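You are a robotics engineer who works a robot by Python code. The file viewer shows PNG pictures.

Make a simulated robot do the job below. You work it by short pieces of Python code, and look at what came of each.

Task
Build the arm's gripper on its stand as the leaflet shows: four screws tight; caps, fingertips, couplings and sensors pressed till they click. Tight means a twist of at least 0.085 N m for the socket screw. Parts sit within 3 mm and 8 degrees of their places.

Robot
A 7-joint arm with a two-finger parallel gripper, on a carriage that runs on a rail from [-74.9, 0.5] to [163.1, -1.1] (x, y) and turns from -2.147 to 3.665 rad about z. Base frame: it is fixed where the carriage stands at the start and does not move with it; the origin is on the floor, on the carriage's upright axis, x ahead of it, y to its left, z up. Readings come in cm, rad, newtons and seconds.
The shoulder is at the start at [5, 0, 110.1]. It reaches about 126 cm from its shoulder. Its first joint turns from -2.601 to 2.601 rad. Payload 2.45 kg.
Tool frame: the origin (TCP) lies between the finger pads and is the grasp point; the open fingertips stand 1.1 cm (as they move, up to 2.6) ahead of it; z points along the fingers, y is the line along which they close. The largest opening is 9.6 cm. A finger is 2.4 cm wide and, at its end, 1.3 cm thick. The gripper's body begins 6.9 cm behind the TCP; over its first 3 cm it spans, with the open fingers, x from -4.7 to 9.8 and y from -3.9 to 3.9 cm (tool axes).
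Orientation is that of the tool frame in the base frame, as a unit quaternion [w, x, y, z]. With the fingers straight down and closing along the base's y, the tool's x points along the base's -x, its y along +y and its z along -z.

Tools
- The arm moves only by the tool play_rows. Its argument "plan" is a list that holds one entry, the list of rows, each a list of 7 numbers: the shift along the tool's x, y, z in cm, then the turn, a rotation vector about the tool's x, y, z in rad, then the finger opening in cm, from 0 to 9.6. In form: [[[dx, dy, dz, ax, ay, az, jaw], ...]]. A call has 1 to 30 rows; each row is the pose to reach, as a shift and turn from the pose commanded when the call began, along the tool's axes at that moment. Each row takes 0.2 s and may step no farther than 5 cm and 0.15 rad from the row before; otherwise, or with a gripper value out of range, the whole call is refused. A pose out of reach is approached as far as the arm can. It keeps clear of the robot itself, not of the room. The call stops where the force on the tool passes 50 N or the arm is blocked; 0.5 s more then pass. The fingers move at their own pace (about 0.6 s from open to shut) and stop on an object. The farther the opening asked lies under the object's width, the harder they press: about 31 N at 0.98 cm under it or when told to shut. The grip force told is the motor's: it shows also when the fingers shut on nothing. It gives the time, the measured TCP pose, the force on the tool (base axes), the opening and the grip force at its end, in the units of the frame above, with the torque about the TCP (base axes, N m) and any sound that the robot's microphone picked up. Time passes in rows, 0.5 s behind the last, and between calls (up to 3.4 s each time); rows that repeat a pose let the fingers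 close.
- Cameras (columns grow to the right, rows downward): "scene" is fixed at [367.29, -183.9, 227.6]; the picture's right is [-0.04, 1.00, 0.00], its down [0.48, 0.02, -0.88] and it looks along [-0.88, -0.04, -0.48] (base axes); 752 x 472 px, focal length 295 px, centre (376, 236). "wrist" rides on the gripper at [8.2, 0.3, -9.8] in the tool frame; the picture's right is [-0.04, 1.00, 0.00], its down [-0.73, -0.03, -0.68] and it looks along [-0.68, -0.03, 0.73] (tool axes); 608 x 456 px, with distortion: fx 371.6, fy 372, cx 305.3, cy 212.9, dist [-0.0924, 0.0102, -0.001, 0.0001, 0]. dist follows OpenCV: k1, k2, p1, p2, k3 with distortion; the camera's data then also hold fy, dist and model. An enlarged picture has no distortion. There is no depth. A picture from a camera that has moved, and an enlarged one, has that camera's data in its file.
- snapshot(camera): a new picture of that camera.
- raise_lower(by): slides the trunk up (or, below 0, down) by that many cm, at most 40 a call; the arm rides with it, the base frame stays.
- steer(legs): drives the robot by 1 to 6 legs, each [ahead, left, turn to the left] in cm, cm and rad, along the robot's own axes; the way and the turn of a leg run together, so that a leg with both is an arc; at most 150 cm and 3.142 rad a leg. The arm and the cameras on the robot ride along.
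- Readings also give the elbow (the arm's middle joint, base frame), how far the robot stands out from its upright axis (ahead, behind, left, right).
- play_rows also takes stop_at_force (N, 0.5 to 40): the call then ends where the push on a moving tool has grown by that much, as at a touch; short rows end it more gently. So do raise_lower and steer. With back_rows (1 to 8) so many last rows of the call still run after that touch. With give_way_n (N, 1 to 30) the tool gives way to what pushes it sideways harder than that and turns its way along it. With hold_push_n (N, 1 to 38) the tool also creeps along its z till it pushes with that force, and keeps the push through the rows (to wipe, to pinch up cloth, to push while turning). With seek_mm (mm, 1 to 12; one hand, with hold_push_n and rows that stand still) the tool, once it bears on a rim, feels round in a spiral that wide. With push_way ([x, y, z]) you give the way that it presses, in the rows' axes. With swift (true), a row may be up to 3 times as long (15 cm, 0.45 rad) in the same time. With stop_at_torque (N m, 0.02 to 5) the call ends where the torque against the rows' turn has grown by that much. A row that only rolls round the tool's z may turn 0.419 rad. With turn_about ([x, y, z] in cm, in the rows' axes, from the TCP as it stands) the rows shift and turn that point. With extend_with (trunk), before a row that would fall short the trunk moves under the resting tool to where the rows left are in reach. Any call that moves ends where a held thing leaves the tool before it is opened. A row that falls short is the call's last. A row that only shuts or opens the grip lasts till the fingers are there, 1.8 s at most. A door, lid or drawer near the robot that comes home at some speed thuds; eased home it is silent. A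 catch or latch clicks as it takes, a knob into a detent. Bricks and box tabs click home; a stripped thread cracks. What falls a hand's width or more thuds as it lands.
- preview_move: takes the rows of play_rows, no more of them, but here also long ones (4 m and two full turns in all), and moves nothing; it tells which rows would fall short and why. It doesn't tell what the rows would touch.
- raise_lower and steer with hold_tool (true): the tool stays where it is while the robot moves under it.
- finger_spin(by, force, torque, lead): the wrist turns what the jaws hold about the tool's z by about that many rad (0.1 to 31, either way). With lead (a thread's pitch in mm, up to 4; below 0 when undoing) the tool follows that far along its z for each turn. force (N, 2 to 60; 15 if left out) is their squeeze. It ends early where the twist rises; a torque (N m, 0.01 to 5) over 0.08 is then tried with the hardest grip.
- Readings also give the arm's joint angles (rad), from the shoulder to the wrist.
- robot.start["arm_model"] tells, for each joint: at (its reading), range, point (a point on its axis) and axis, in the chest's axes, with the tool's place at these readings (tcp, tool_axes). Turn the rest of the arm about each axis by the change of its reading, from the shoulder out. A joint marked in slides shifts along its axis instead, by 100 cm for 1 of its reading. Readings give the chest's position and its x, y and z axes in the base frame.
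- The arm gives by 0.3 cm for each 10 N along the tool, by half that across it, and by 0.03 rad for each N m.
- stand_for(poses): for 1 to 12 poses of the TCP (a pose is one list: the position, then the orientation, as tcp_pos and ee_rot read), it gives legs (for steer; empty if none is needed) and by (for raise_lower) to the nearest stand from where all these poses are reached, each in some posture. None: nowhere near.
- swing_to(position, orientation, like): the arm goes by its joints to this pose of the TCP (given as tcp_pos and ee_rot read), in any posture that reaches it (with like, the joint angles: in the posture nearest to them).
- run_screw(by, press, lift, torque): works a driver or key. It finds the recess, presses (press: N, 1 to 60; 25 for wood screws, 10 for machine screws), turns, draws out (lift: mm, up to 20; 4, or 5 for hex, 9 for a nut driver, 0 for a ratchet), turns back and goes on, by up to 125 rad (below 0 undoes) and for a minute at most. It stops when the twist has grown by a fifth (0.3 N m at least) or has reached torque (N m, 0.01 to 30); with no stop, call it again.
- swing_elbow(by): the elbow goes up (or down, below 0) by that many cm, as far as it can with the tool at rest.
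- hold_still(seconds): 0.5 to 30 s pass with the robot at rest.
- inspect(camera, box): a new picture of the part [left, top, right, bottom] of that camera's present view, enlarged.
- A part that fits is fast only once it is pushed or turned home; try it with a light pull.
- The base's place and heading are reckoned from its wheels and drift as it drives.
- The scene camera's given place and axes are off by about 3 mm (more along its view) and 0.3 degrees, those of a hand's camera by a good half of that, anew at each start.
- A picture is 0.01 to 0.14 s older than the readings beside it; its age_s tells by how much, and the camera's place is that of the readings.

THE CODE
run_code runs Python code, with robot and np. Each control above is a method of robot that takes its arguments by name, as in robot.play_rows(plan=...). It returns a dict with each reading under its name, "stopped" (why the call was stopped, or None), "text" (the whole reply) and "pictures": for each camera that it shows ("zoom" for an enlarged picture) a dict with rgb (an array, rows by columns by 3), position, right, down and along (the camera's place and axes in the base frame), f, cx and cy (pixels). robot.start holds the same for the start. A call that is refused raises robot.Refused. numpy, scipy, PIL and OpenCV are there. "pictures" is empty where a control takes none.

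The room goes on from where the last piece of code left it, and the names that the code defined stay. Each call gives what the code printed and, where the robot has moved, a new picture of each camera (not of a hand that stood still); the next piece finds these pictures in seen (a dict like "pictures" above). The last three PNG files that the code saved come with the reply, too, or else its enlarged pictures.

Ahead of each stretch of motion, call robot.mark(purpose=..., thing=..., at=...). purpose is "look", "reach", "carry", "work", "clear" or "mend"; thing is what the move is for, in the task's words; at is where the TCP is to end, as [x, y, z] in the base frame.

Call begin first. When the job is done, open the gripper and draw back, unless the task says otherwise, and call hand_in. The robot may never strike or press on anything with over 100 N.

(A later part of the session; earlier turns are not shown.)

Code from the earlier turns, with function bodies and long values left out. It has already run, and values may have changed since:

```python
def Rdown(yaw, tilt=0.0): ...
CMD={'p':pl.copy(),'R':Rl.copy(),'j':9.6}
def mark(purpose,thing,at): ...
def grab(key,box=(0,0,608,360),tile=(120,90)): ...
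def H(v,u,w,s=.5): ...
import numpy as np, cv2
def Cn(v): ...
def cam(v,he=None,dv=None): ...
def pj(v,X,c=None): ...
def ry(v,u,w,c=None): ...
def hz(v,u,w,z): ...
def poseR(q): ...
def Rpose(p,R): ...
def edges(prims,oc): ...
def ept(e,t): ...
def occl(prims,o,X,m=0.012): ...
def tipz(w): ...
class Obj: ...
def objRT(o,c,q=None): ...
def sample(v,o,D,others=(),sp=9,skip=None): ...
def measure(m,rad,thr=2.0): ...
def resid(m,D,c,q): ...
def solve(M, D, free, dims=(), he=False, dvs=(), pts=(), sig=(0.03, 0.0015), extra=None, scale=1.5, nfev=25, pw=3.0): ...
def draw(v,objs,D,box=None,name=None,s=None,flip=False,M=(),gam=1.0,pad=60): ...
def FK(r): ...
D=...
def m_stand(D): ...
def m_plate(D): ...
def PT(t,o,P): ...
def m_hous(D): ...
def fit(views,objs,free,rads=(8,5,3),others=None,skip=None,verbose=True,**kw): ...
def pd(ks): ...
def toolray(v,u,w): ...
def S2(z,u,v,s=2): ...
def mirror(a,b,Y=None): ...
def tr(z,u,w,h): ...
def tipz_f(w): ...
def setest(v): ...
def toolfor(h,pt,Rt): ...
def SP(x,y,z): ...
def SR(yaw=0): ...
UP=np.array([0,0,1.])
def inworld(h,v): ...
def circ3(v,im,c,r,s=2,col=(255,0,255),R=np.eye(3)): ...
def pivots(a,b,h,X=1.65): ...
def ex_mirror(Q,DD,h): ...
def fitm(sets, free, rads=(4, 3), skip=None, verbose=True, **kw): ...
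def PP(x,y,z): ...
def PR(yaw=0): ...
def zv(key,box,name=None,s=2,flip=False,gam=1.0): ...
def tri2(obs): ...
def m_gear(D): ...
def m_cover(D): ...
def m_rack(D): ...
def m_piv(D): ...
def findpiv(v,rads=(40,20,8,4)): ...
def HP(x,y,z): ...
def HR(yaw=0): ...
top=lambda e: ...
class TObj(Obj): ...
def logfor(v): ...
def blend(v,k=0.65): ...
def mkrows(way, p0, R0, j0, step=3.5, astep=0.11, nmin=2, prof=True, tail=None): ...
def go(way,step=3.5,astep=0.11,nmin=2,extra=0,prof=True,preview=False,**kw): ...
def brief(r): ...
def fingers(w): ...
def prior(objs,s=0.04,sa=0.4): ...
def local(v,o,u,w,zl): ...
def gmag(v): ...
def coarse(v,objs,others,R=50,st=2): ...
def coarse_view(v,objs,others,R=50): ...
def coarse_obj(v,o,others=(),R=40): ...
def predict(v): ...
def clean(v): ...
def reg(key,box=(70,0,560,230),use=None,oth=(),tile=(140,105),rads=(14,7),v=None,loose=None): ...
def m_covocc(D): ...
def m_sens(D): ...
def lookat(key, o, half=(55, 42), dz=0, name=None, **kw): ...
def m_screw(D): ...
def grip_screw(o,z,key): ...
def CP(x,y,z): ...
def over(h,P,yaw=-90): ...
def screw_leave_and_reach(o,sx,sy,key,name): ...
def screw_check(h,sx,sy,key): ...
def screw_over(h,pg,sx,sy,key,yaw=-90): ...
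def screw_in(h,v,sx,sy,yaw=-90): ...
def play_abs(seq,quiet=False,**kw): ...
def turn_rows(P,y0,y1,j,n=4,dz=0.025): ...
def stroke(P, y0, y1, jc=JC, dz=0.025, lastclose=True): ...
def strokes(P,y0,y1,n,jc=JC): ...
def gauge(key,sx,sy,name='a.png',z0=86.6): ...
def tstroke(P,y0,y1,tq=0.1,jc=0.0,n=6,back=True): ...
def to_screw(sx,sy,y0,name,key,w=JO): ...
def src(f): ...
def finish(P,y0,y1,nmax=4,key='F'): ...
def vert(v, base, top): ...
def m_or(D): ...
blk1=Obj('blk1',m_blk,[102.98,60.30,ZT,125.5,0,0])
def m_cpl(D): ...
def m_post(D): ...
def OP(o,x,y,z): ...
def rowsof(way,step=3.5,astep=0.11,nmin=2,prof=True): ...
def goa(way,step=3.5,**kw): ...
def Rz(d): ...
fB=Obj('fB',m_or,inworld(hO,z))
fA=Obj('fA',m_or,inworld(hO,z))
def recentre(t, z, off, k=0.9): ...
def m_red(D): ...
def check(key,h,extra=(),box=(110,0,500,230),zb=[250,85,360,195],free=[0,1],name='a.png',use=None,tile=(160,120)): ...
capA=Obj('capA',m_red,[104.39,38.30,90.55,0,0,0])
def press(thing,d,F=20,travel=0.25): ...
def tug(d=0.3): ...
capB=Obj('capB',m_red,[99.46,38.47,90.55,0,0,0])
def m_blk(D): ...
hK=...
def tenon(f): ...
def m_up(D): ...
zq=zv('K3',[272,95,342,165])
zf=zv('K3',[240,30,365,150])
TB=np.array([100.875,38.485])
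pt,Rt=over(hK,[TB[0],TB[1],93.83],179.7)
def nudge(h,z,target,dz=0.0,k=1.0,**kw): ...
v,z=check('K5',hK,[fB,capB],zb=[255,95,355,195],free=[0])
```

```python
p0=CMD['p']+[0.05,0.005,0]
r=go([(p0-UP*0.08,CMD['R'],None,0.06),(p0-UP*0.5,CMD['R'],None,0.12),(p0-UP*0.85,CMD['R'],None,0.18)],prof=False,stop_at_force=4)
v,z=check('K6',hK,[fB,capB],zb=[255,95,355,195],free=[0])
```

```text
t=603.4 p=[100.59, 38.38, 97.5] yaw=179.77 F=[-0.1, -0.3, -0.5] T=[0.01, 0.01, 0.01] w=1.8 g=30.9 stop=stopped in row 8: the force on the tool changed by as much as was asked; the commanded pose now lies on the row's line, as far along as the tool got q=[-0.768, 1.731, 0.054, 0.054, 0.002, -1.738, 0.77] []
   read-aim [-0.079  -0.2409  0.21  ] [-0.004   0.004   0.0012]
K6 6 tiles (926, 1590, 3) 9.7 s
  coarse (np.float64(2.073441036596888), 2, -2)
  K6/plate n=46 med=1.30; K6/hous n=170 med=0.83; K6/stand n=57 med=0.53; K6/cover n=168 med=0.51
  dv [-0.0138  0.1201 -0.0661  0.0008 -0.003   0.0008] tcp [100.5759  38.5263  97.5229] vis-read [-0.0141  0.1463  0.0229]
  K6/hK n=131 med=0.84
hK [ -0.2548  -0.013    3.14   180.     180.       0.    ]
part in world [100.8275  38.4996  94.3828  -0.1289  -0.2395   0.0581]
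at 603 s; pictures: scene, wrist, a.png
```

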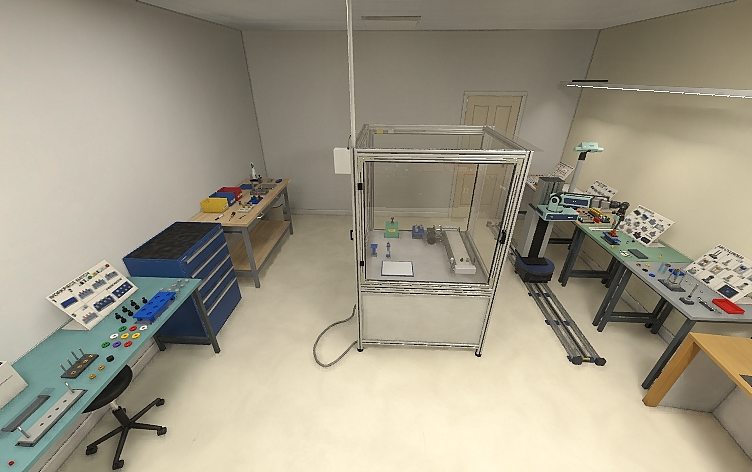

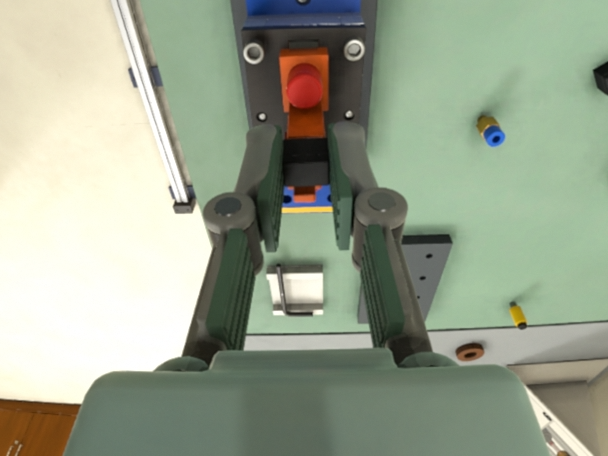

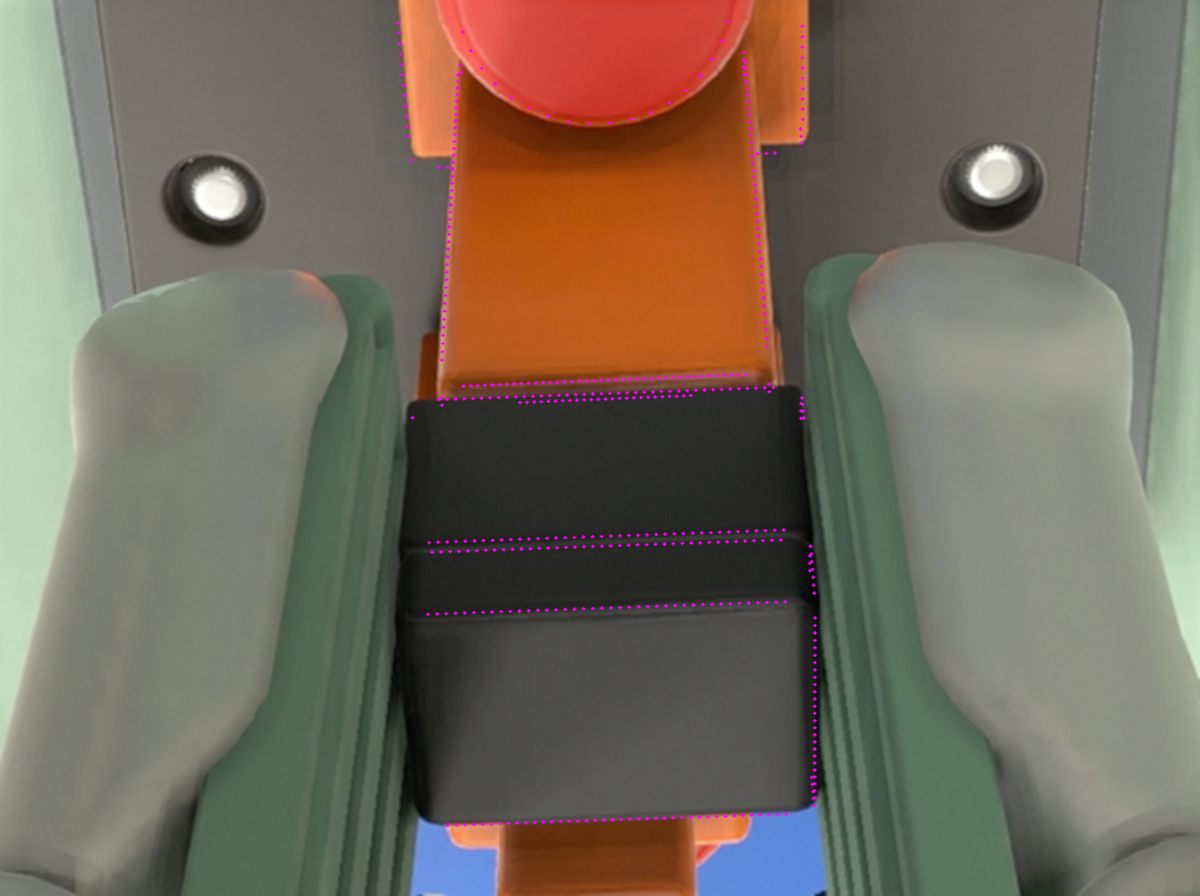

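```python
CMD['p'][:2]=p0[:2]+[0.03,0]
r=press('fingertip',1.3,travel=0.55)
v,z=check('K7',hK,[fB,capB],zb=[255,95,355,195],free=[0])
```

```text
t=605.8 p=[100.7, 38.34, 97.05] yaw=179.77 F=[2.2, 1.2, 18.0] T=[-0.03, -0.07, 0.0] w=1.8 g=30.9 stop=None q=[-0.768, 1.721, 0.054, 0.054, 0.0, -1.723, 0.77] ['heard: snap']
   read-aim [ 0.001  -0.2809  0.84  ] [ 0.002 -0.002  0.   ]
K7 6 tiles (926, 1590, 3) 9.3 s
  coarse (np.float64(1.9942039713745658), 0, -2)
  K7/plate n=46 med=1.11; K7/hous n=171 med=0.87; K7/stand n=56 med=0.56; K7/cover n=160 med=0.60
  dv [-0.1431  0.1477 -0.062  -0.0003 -0.0026  0.0005] tcp [100.6507  38.5268  96.9526] vis-read [-0.0493  0.1868 -0.0974]
  K7/hK n=131 med=0.76
hK [ -0.2559  -0.013    3.14   180.     180.       0.    ]
part in world [100.9163  38.5085  93.8134  -0.1761  -0.0806  -0.1786]
at 606 s; pictures: scene, wrist, a.png
```

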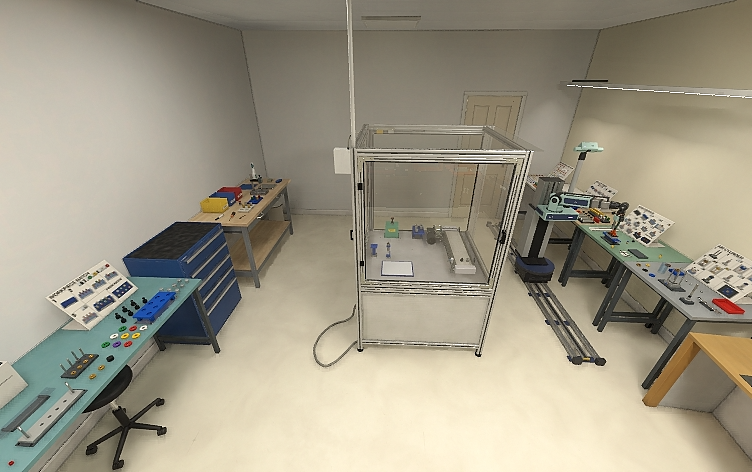

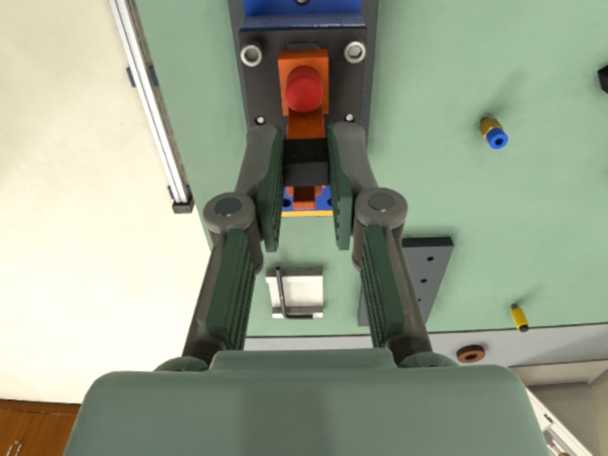

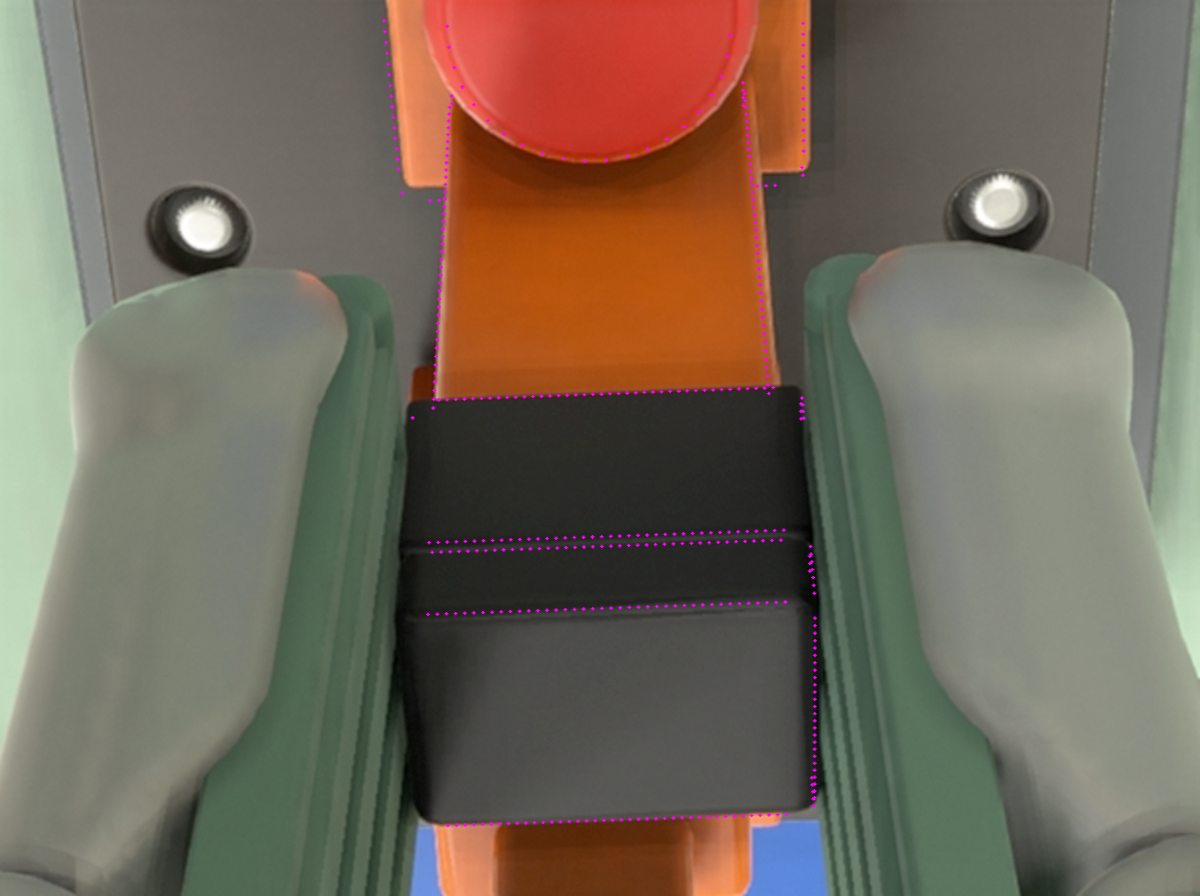

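```python
p0=CMD['p'].copy(); print(p0)
r=go([(p0+[-0.02,0,0.62],CMD['R'],None,0.25),(p0+[-0.16,0,0.72],CMD['R'],None,0.1),(p0+[-0.16,0,1.08],CMD['R'],None,0.12)],prof=False,extra=1)
v,z=check('K8',hK,[fB,capB],zb=[255,95,355,195],free=[0])
```

```text
[100.699   38.6209  96.21  ]
t=607.9 p=[100.49, 38.35, 97.17] yaw=179.88 F=[-1.4, -1.1, -6.4] T=[0.04, 0.05, 0.01] w=1.8 g=30.3 stop=None q=[-0.77, 1.726, 0.054, 0.054, 0.002, -1.733, 0.771] []
   read-aim [-0.049  -0.2709 -0.12  ] [0.    0.002 0.002]
K8 6 tiles (926, 1590, 3) 7.4 s
  coarse (np.float64(2.0311464716728795), -2, 0)
  K8/plate n=51 med=1.17; K8/hous n=170 med=0.90; K8/stand n=56 med=0.53; K8/cover n=156 med=0.47
  dv [ 0.009   0.1346  0.031   0.0002 -0.0031  0.0012] tcp [100.4569  38.5573  97.132 ] vis-read [-0.0331  0.2073 -0.038 ]
  K8/hK n=131 med=0.75
hK [ -0.2549  -0.013    3.14   180.     180.       0.    ]
part in world [100.7021  38.5311  93.9913  -0.1871  -0.2266   0.175 ]
at 608 s; pictures: scene, wrist, a.png
```

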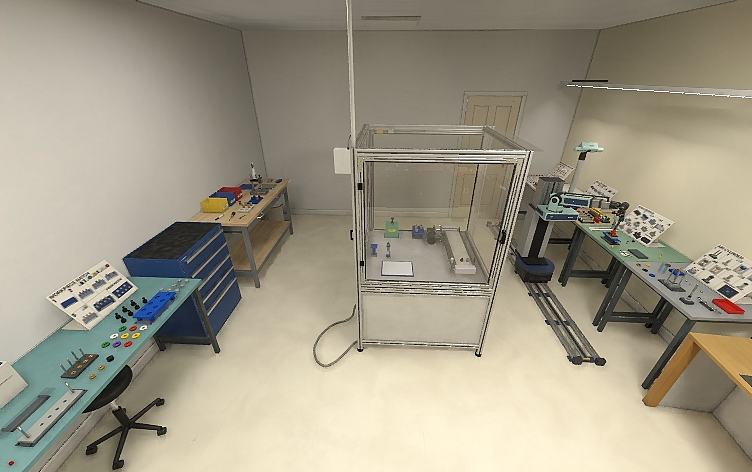

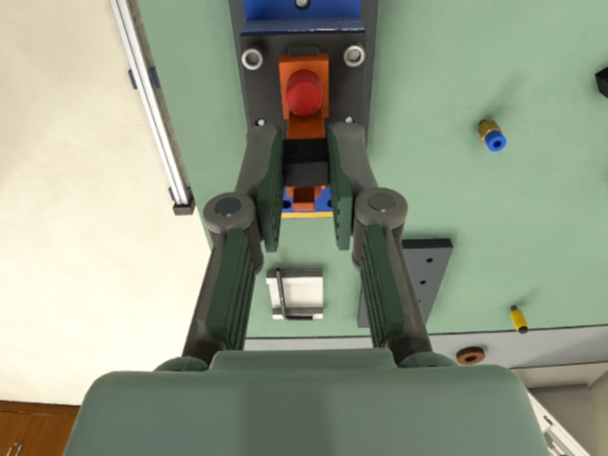

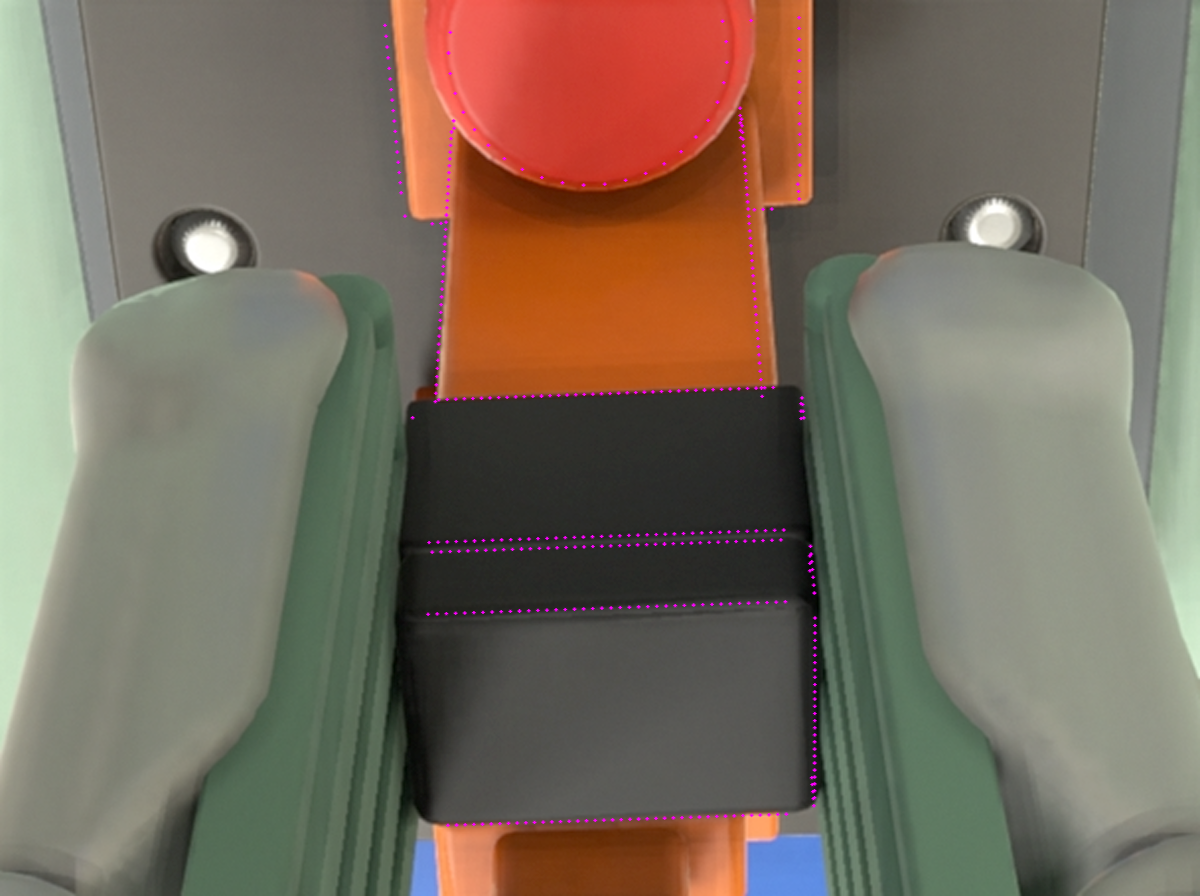

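```python
tipB=Obj('tipB',m_blk,[100.8,38.5,93.83,0,0,0]); DONE=[fA,fB,capA,capB,tipB]
CMD['p']=cam(v)[2]+UP*0.17; CMD['R']=Rdown(179.8)
p0=CMD['p'].copy(); R0=CMD['R'].copy()
mark('clear','fingertip',p0+UP*2)
go([(p0-UP*0.25,R0,3.1)],nmin=2,extra=0)
blk1.q[:2]=[102.95,60.24]; yg=blk1.q[3]+180; Rg=Rdown(yg); pg=blk1.q[:3]+Rg[:,0]*0.2+UP*(0.38+2.75)
mark('reach','fingertip',pg)
r=goa([(p0+UP*2.0,R0,3.1,1.1),(p0+[0.3,4,2.2],Rdown(200)),(np.array([102.3,54,94]),Rdown(270)),(pg+UP*3.0+[0,-0.3,0],Rg,None,2.0),(pg+UP*1.2,Rg,None,0.9),(pg,Rg,None,0.5)],step=3.2)
z=lookat('K9',blk1,half=(50,38),dz=0.8)
t=Obj('t',m_blk,blk1.q.copy()); print(coarse_obj(z,t,R=60)); fitm([(z,[t],[t])],{t:[0,1,3]},rads=(8,5,3))
draw(z,[t],D,name='a.png',box=(0,0,999,999),gam=.5); c=cam(z); print('in tool',c[3].T@(t.q[:3]-c[2]), c[2],CMD['p'])
```

```text
t=608.8 p=[100.48, 38.35, 97.2] yaw=179.88 F=[-0.5, 0.6, 0.3] T=[0.01, 0.01, 0.05] w=3.03 g=0.1 stop=None q=[-0.77, 1.726, 0.054, 0.054, 0.002, -1.733, 0.771] []
   read-aim [ 0.0231 -0.2073  0.148 ] [-0.004   0.006   0.0015]
t=614.4 p=[102.96, 59.87, 84.83] yaw=-54.10 F=[0.4, 0.2, -1.0] T=[-0.02, 0.0, -0.02] w=3.03 g=0.0 stop=None q=[-0.956, 1.524, 0.14, 0.14, 0.002, -1.527, -1.243] []
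   read-aim [-0.1079 -0.2085 -0.1   ] [-0.0018  0.0009 -0.0041]
(np.float64(2.2201518875779556), -6, -2)
  K9/t n=225 med=0.65
t [102.9826  60.2351  81.8    126.708    0.       0.    ]
in tool [-0.1296 -0.1088  3.079 ] [102.9814  60.0662  84.879 ] [103.0679  60.0785  84.93  ]
at 614 s; pictures: scene, wrist, a.png
```

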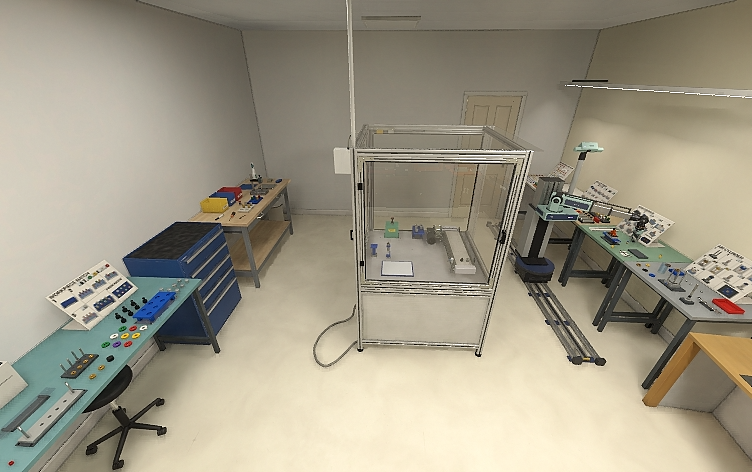

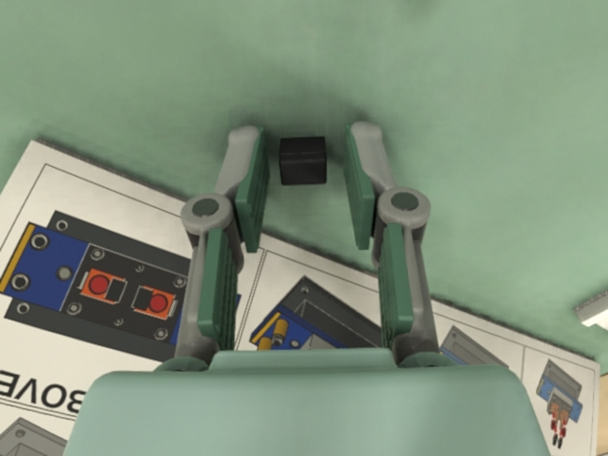

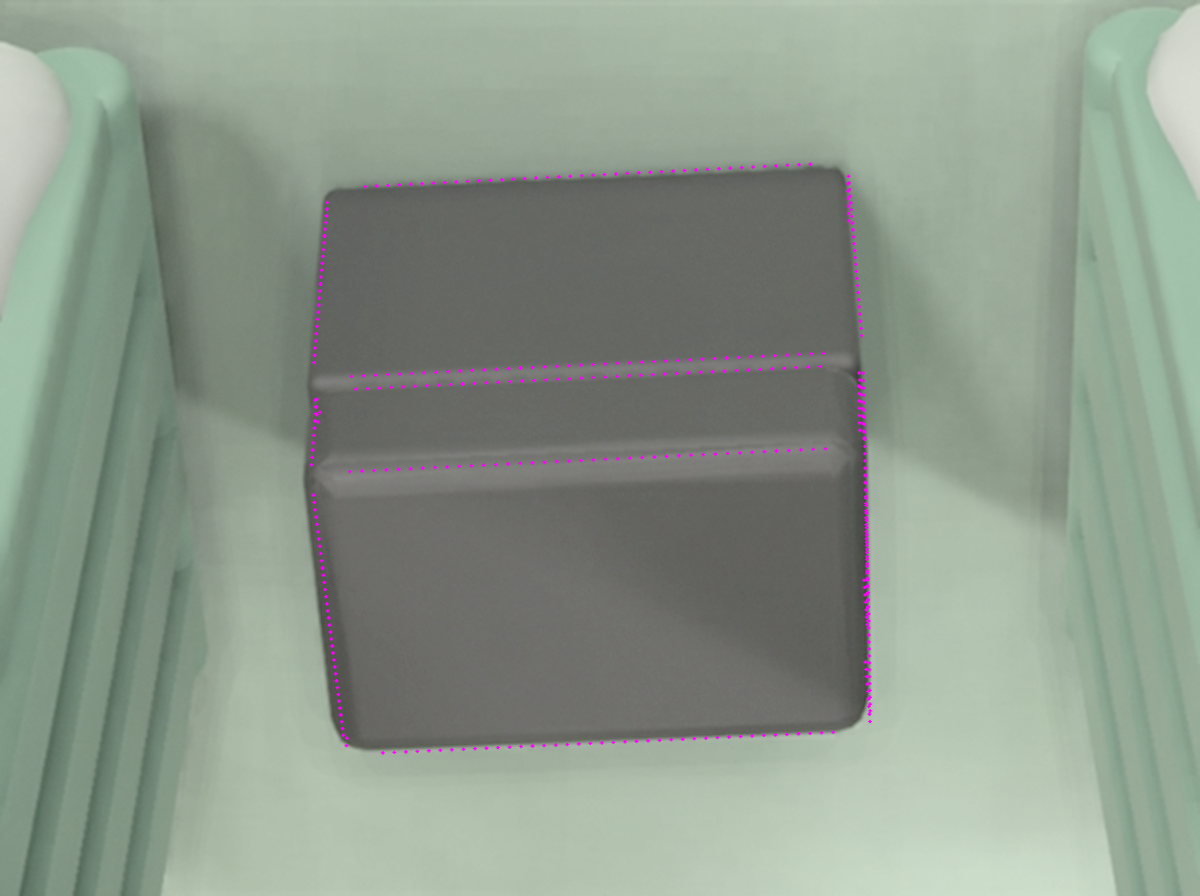

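```python
pg=CMD['p']+recentre(t,z,(-0.22,-0.013))+UP*0.03
r=go([(pg,Rg,2.7),(pg,Rg,0.6)],nmin=3,extra=1,prof=False)
z=zv('K10',[255,115,355,195]); predict(z)
hK=Obj('hK',m_blk,[-0.2,-0.013,3.1,180,180,0],hand=True)
print(coarse_obj(z,hK,R=40)); hK.q[1]=-0.013; fitm([(z,[hK],[hK])],{hK:[0,3]},rads=(6,4,3)); draw(z,[hK],D,name='a.png',box=(0,0,999,999),gam=.5)
h2=Obj('h2',m_blk,hK.q.copy(),hand=True); M,sd=fitm([(z,[h2],[h2])],{h2:[0,1,2,3]},rads=(3,3)); print(sd); print(inworld(hK,z))
zl=zv('K10',[120,260,260,365],'b.png')
```

```text
t=615.5 p=[103.24, 59.95, 84.83] yaw=-54.10 F=[0.4, -0.4, 0.3] T=[0.01, -0.02, 0.03] w=1.8 g=30.9 stop=None q=[-0.955, 1.524, 0.141, 0.141, 0.002, -1.527, -1.244] []
   read-aim [ 0.0545 -0.1131 -0.13  ] [-0.0018  0.0009 -0.0041]
(np.float64(2.2215663980046267), 4, 2)
  K10/hK n=164 med=0.34
hK [ -0.2182  -0.013    3.1    180.2549 180.       0.    ]
  K10/h2 n=167 med=0.26
h2 [ -0.2337   0.0014   3.1228 180.116  180.       0.    ]
[0.0235 0.005  0.0343 0.2726]
[103.058   60.269   81.7893 125.6939   0.2221  -0.1411]
at 616 s; pictures: scene, wrist, a.png, b.png
```

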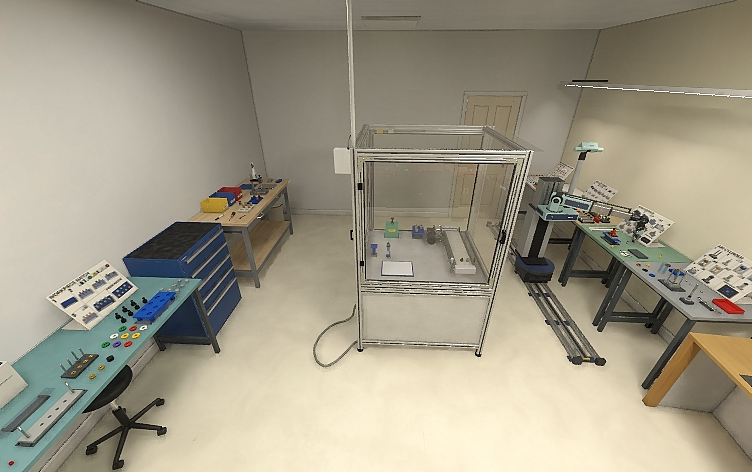

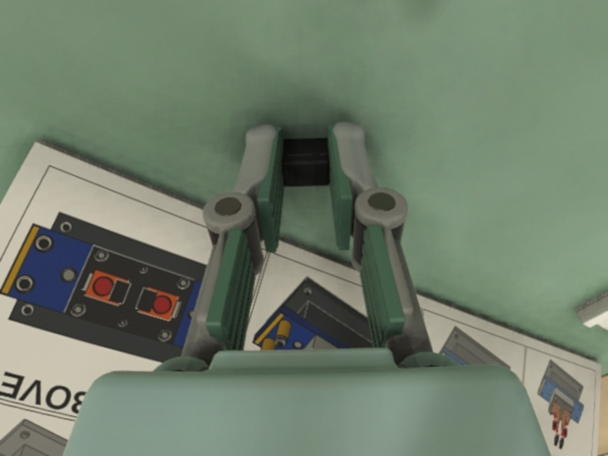

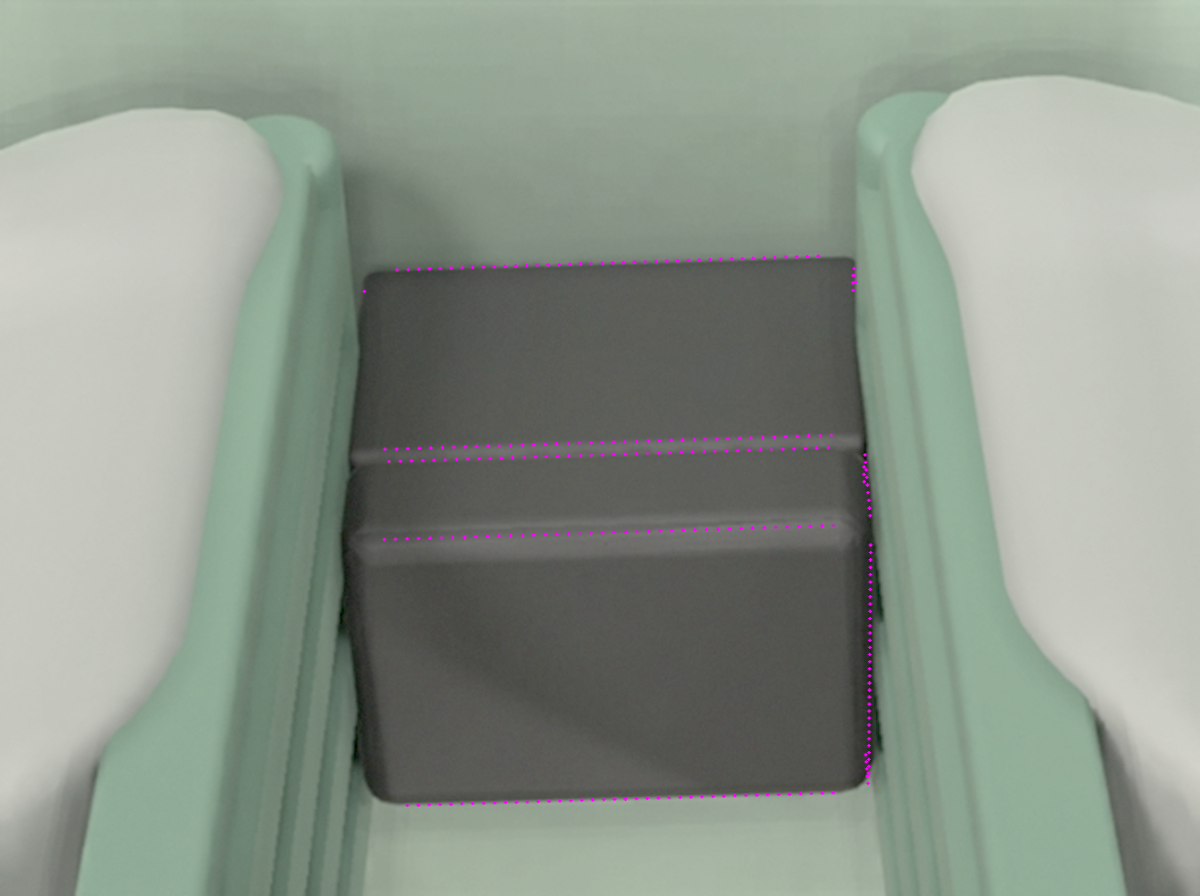

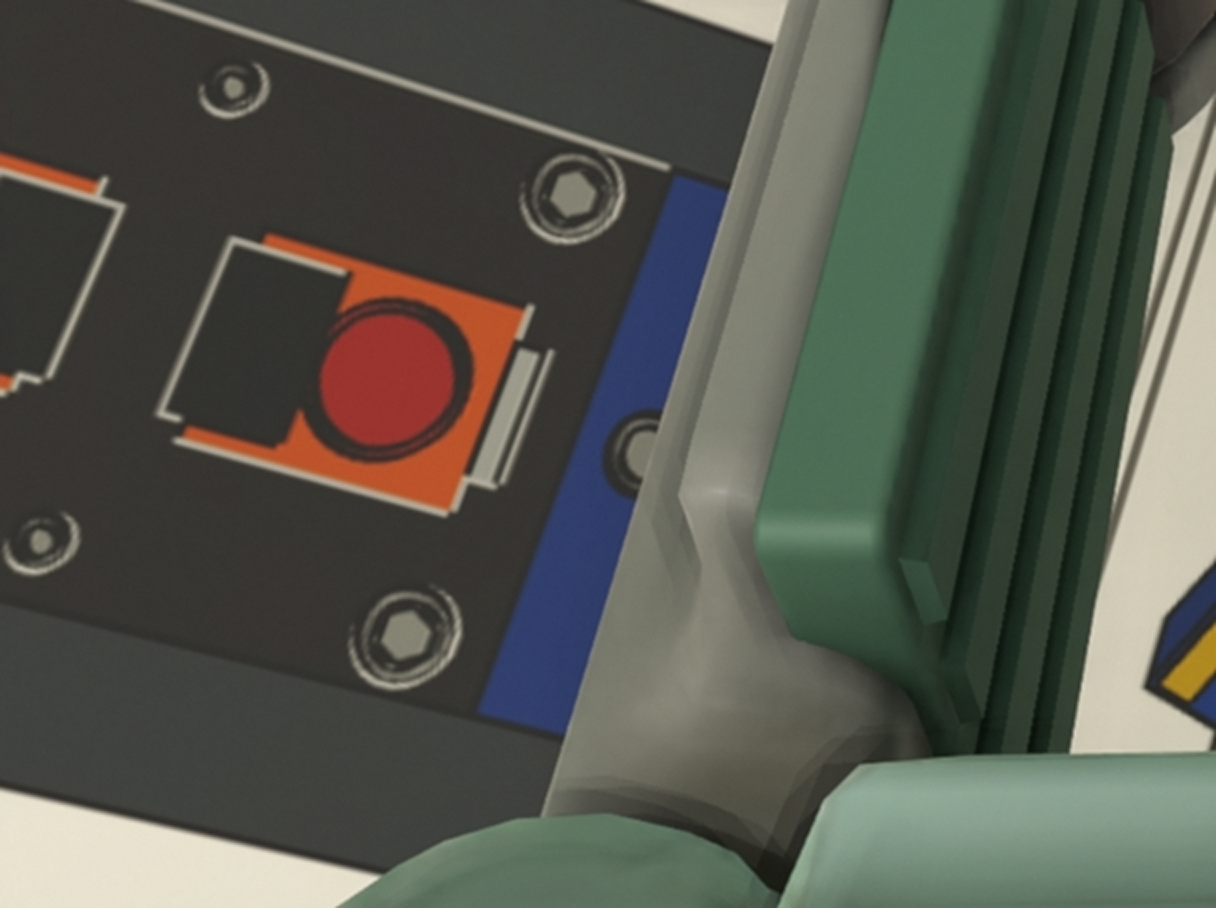

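```python
hK.q[:]=[-0.228,-0.006,3.115,180,180,0]
TA=tenon(fA)+[-0.1,0,0]; print(TA)
pt,Rt=over(hK,[TA[0],TA[1],93.83],359.5)
mark('carry','fingertip',pt)
r=goa([(pg+UP*2.5+[0,-0.3,0],Rg,None,1.8),(np.array([103.8,53,95]),Rdown(325)),(pt+[0.8,4.5,3.2],Rdown(355)),(pt+[0.1,0.2,2.6],Rt,None,1.2),(pt+[0,0,1.65],Rt,None,0.35)],step=3.2)
v,z=check('K11',hK,[fA,capA],zb=[245,70,365,200],free=[0])
zf=zv('K11',[240,25,365,150]); zq=zv('K11',[272,95,342,165])
M,sd=fitm([(zf,[fA,capA],[fA,capA,hK]),(zq,[fA],[fA,capA,hK])],{fA:[0,1,3,4,5],capA:[0,1]},rads=(12,8,4,3),extra=lambda Q,DD,h:np.array([Q[fA][4]/1.0,Q[fA][5]/2.0]))
draw(zf,[fA,capA],D,name='a.png',box=(0,0,999,999),gam=.7); draw(zq,[fA,hK],D,name='b.png',box=(0,0,999,999),gam=.7)
print('tenon top',tenon(fA),'base',OP(fA,1.366,0,D['ouz']),'tip',inworld(hK,z))
```

```text
[102.9463  38.3123  94.8601]
t=619.0 p=[103.19, 38.11, 98.66] yaw=-0.92 F=[0.0, 0.6, 0.9] T=[0.02, -0.01, 0.01] w=1.8 g=30.9 stop=None q=[-0.735, 1.747, 0.063, 0.063, 0.0, -1.749, -2.395] []
   read-aim [ 0.0158 -0.1943  0.065 ] [-0.002   0.002  -0.0073]
K11 6 tiles (926, 1590, 3) 7.1 s
  coarse (np.float64(2.1164825637294586), -2, 0)
  K11/plate n=35 med=0.29; K11/hous n=177 med=0.99; K11/stand n=52 med=0.37; K11/cover n=172 med=0.61
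  dv [0.0157 0.0254 0.0631 0.0015 0.0029 0.0005] tcp [103.2117  38.2572  98.6461] vis-read [ 0.0217  0.1472 -0.0139]
  K11/hK n=96 med=0.23
hK [ -0.2252  -0.006    3.115  180.     180.       0.    ]
part in world [102.9683  38.262   95.5324 179.2589   0.0808  -0.3357]
  K11/fA n=161 med=0.59; K11/capA n=63 med=0.46; K11/fA n=144 med=1.16
fA [104.4257  38.3115  89.5    179.0556  -0.2427   0.777 ]
capA [104.4261  38.3196  90.55     0.       0.       0.    ]
tenon top [102.9873  38.3125  94.8411] base [103.001   38.3167  93.8106] tip [102.9683  38.262   95.5324 179.2589   0.0808  -0.3357]
at 619 s; pictures: scene, wrist, a.png, b.png
```

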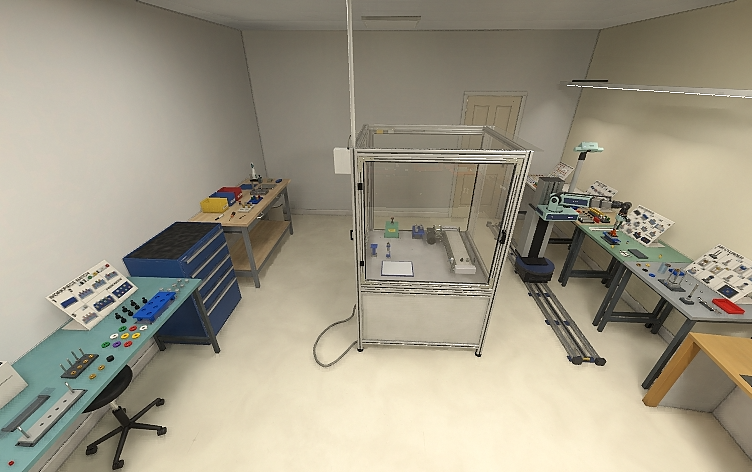

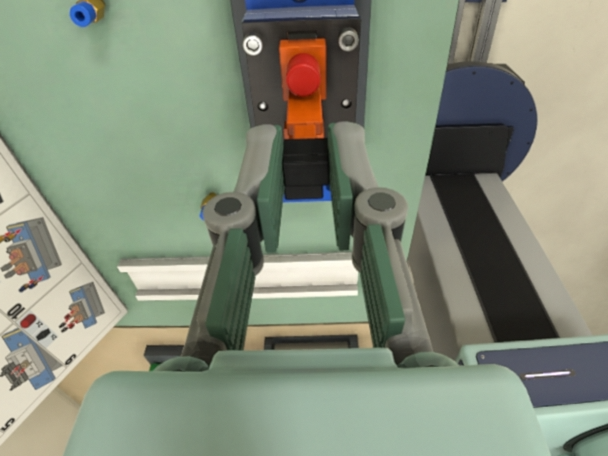

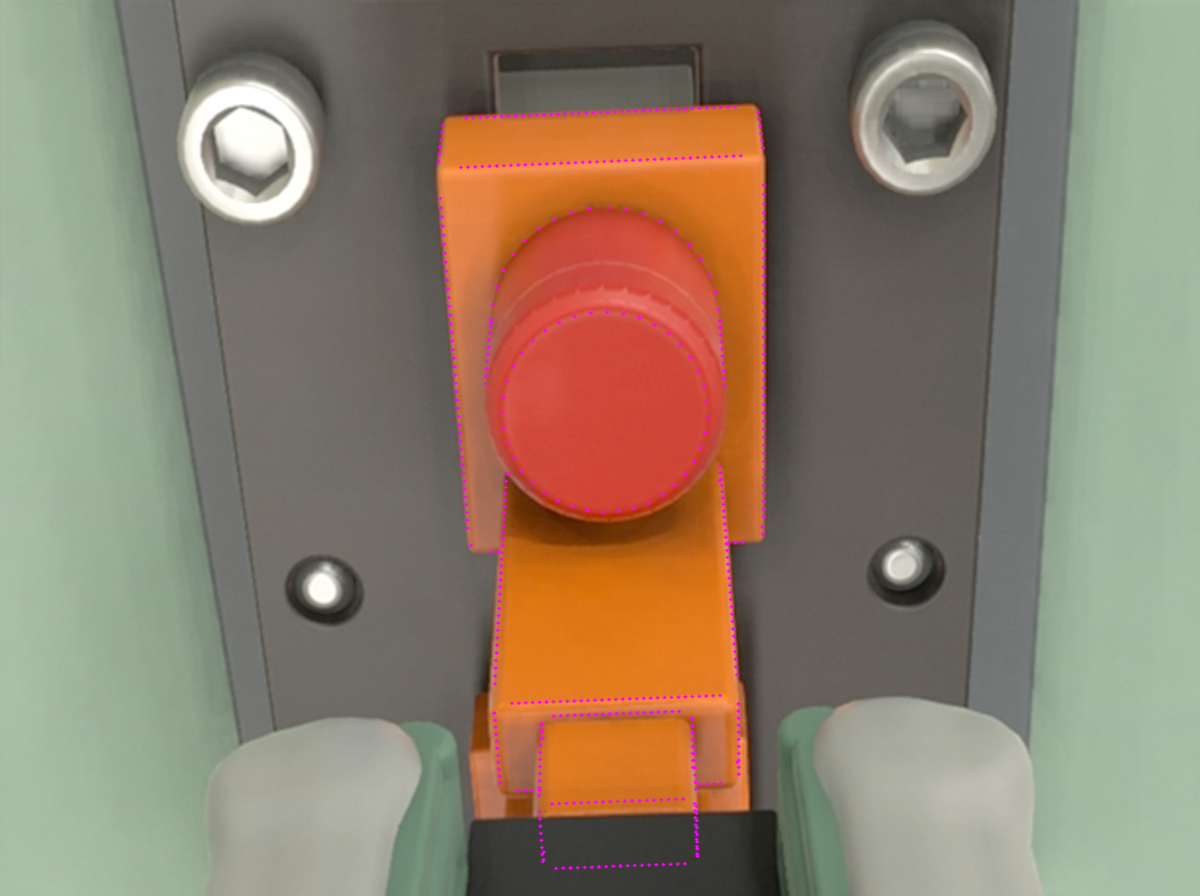

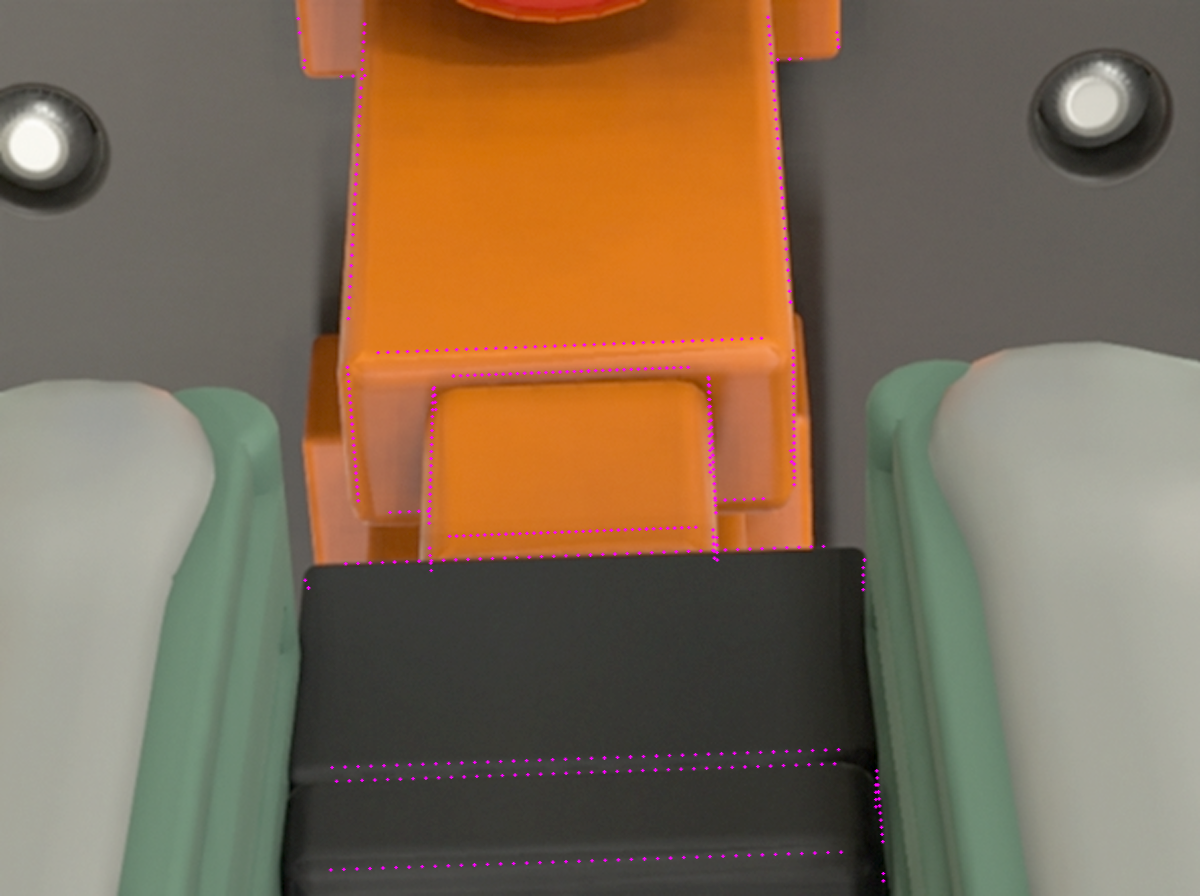

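```python
TA=np.array([102.95,38.325]); fA.q[5]+=0.4; fA.q[1]+=0.01
w=inworld(hK,z); d=np.array([TA[0]-w[0],TA[1]-w[1],0]); p0=CMD['p'].copy()
r=go([(p0+d-UP*0.53,CMD['R'],None,0.14)],prof=False,stop_at_force=4)
v,z=check('K12',hK,[fA,capA],zb=[255,95,355,195],free=[0])
```

```text
t=620.3 p=[103.28, 38.28, 98.12] yaw=-0.92 F=[-0.7, -0.5, 0.0] T=[0.01, -0.01, -0.01] w=1.8 g=31.5 stop=None q=[-0.737, 1.737, 0.063, 0.063, 0.0, -1.74, -2.391] []
   read-aim [ 0.1241 -0.0873  0.055 ] [-0.002   0.002  -0.0073]
K12 6 tiles (926, 1590, 3) 7.6 s
  coarse (np.float64(2.030196787022511), -2, -6)
  K12/plate n=35 med=0.64; K12/hous n=175 med=0.99; K12/stand n=52 med=0.15; K12/cover n=171 med=0.67
  dv [-0.0143  0.0558 -0.1567  0.0011  0.0013  0.0009] tcp [103.0908  38.3693  98.026 ] vis-read [-0.1892  0.0893 -0.094 ]
  K12/hK n=116 med=0.41
hK [ -0.227  -0.006   3.115 180.    180.      0.   ]
part in world [102.8471  38.3746  94.9122 179.2361   0.0742  -0.3102]
at 620 s; pictures: scene, wrist, a.png
```

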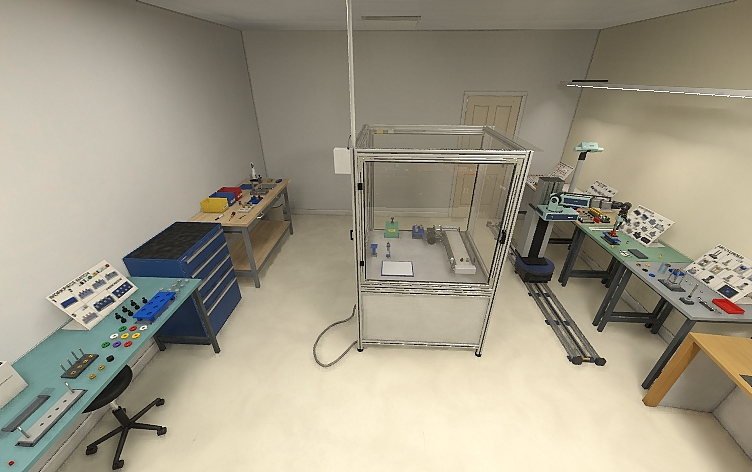

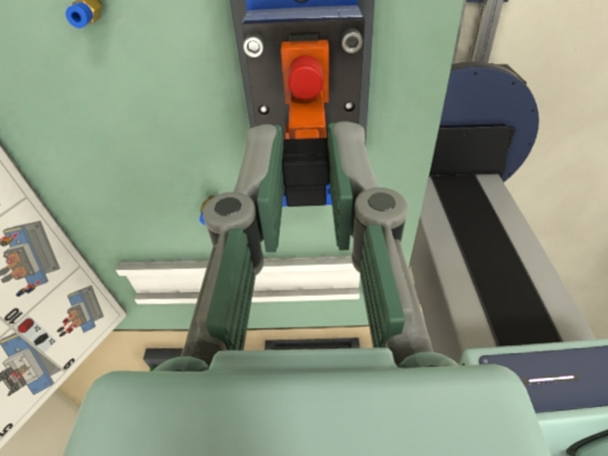

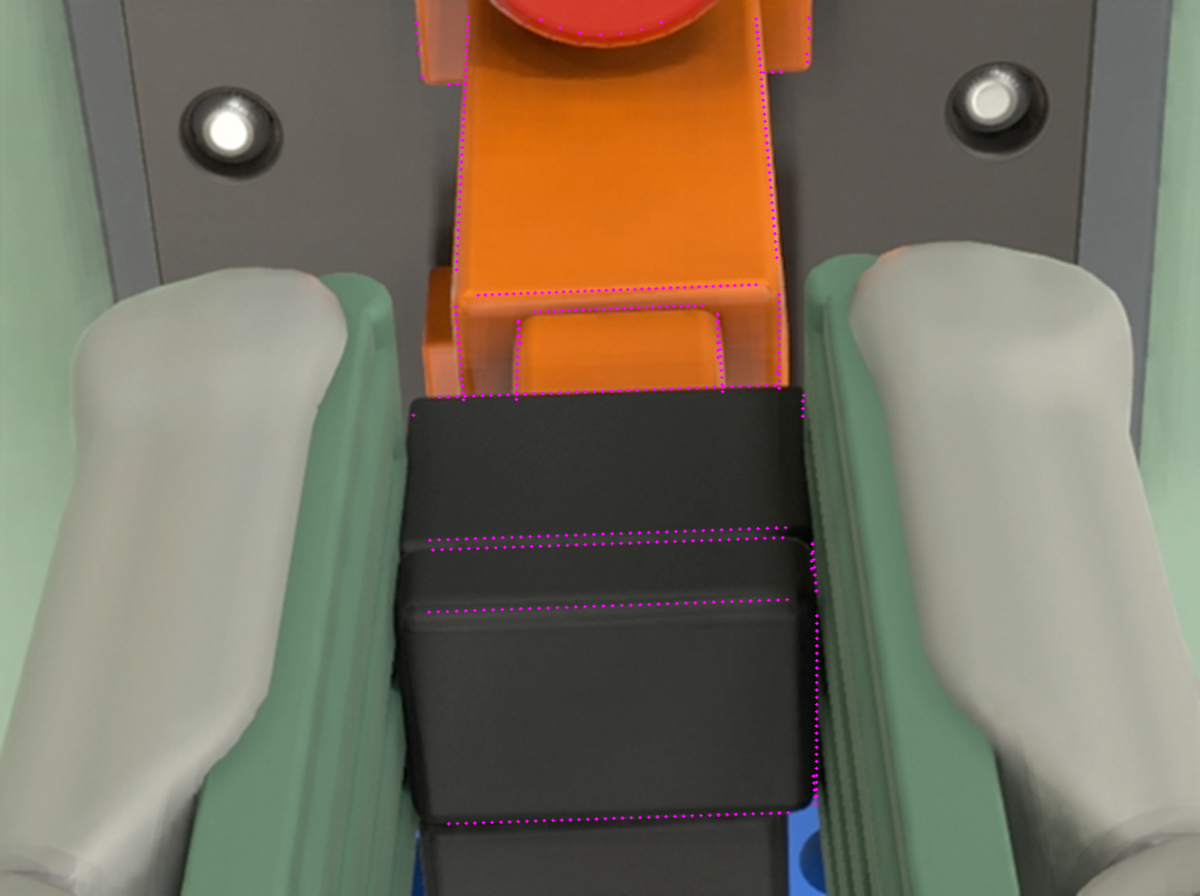

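```python
p0=CMD['p']+[0.095,-0.03,0]
r=go([(p0,CMD['R'],None,0.06),(p0-UP*0.4,CMD['R'],None,0.12),(p0-UP*0.7,CMD['R'],None,0.18)],prof=False,stop_at_force=5)
v,z=check('K13',hK,[fA,capA],zb=[255,95,355,195],free=[0])
```

```text
t=622.1 p=[103.36, 38.17, 97.48] yaw=-0.92 F=[-0.7, 0.2, 4.6] T=[0.0, 0.01, 0.01] w=1.8 g=30.2 stop=None q=[-0.733, 1.728, 0.063, 0.063, 0.002, -1.731, -2.395] []
   read-aim [ 0.1091 -0.1673  0.115 ] [-0.002   0.004  -0.0073]
K13 6 tiles (926, 1590, 3) 8.1 s
  coarse (np.float64(2.1808676411717176), -2, -2)
  K13/plate n=27 med=0.24; K13/hous n=187 med=1.01; K13/stand n=52 med=0.31; K13/cover n=167 med=0.61
  dv [ 0.1236  0.0159 -0.0678  0.0012  0.0024  0.0012] tcp [103.2475  38.2926  97.5364] vis-read [-0.1125  0.1226  0.0564]
  K13/hK n=127 med=0.43
hK [ -0.228  -0.006   3.115 180.    180.      0.   ]
part in world [102.9989  38.3007  94.423  179.2176   0.0236  -0.3817]
at 622 s; pictures: scene, wrist, a.png
```

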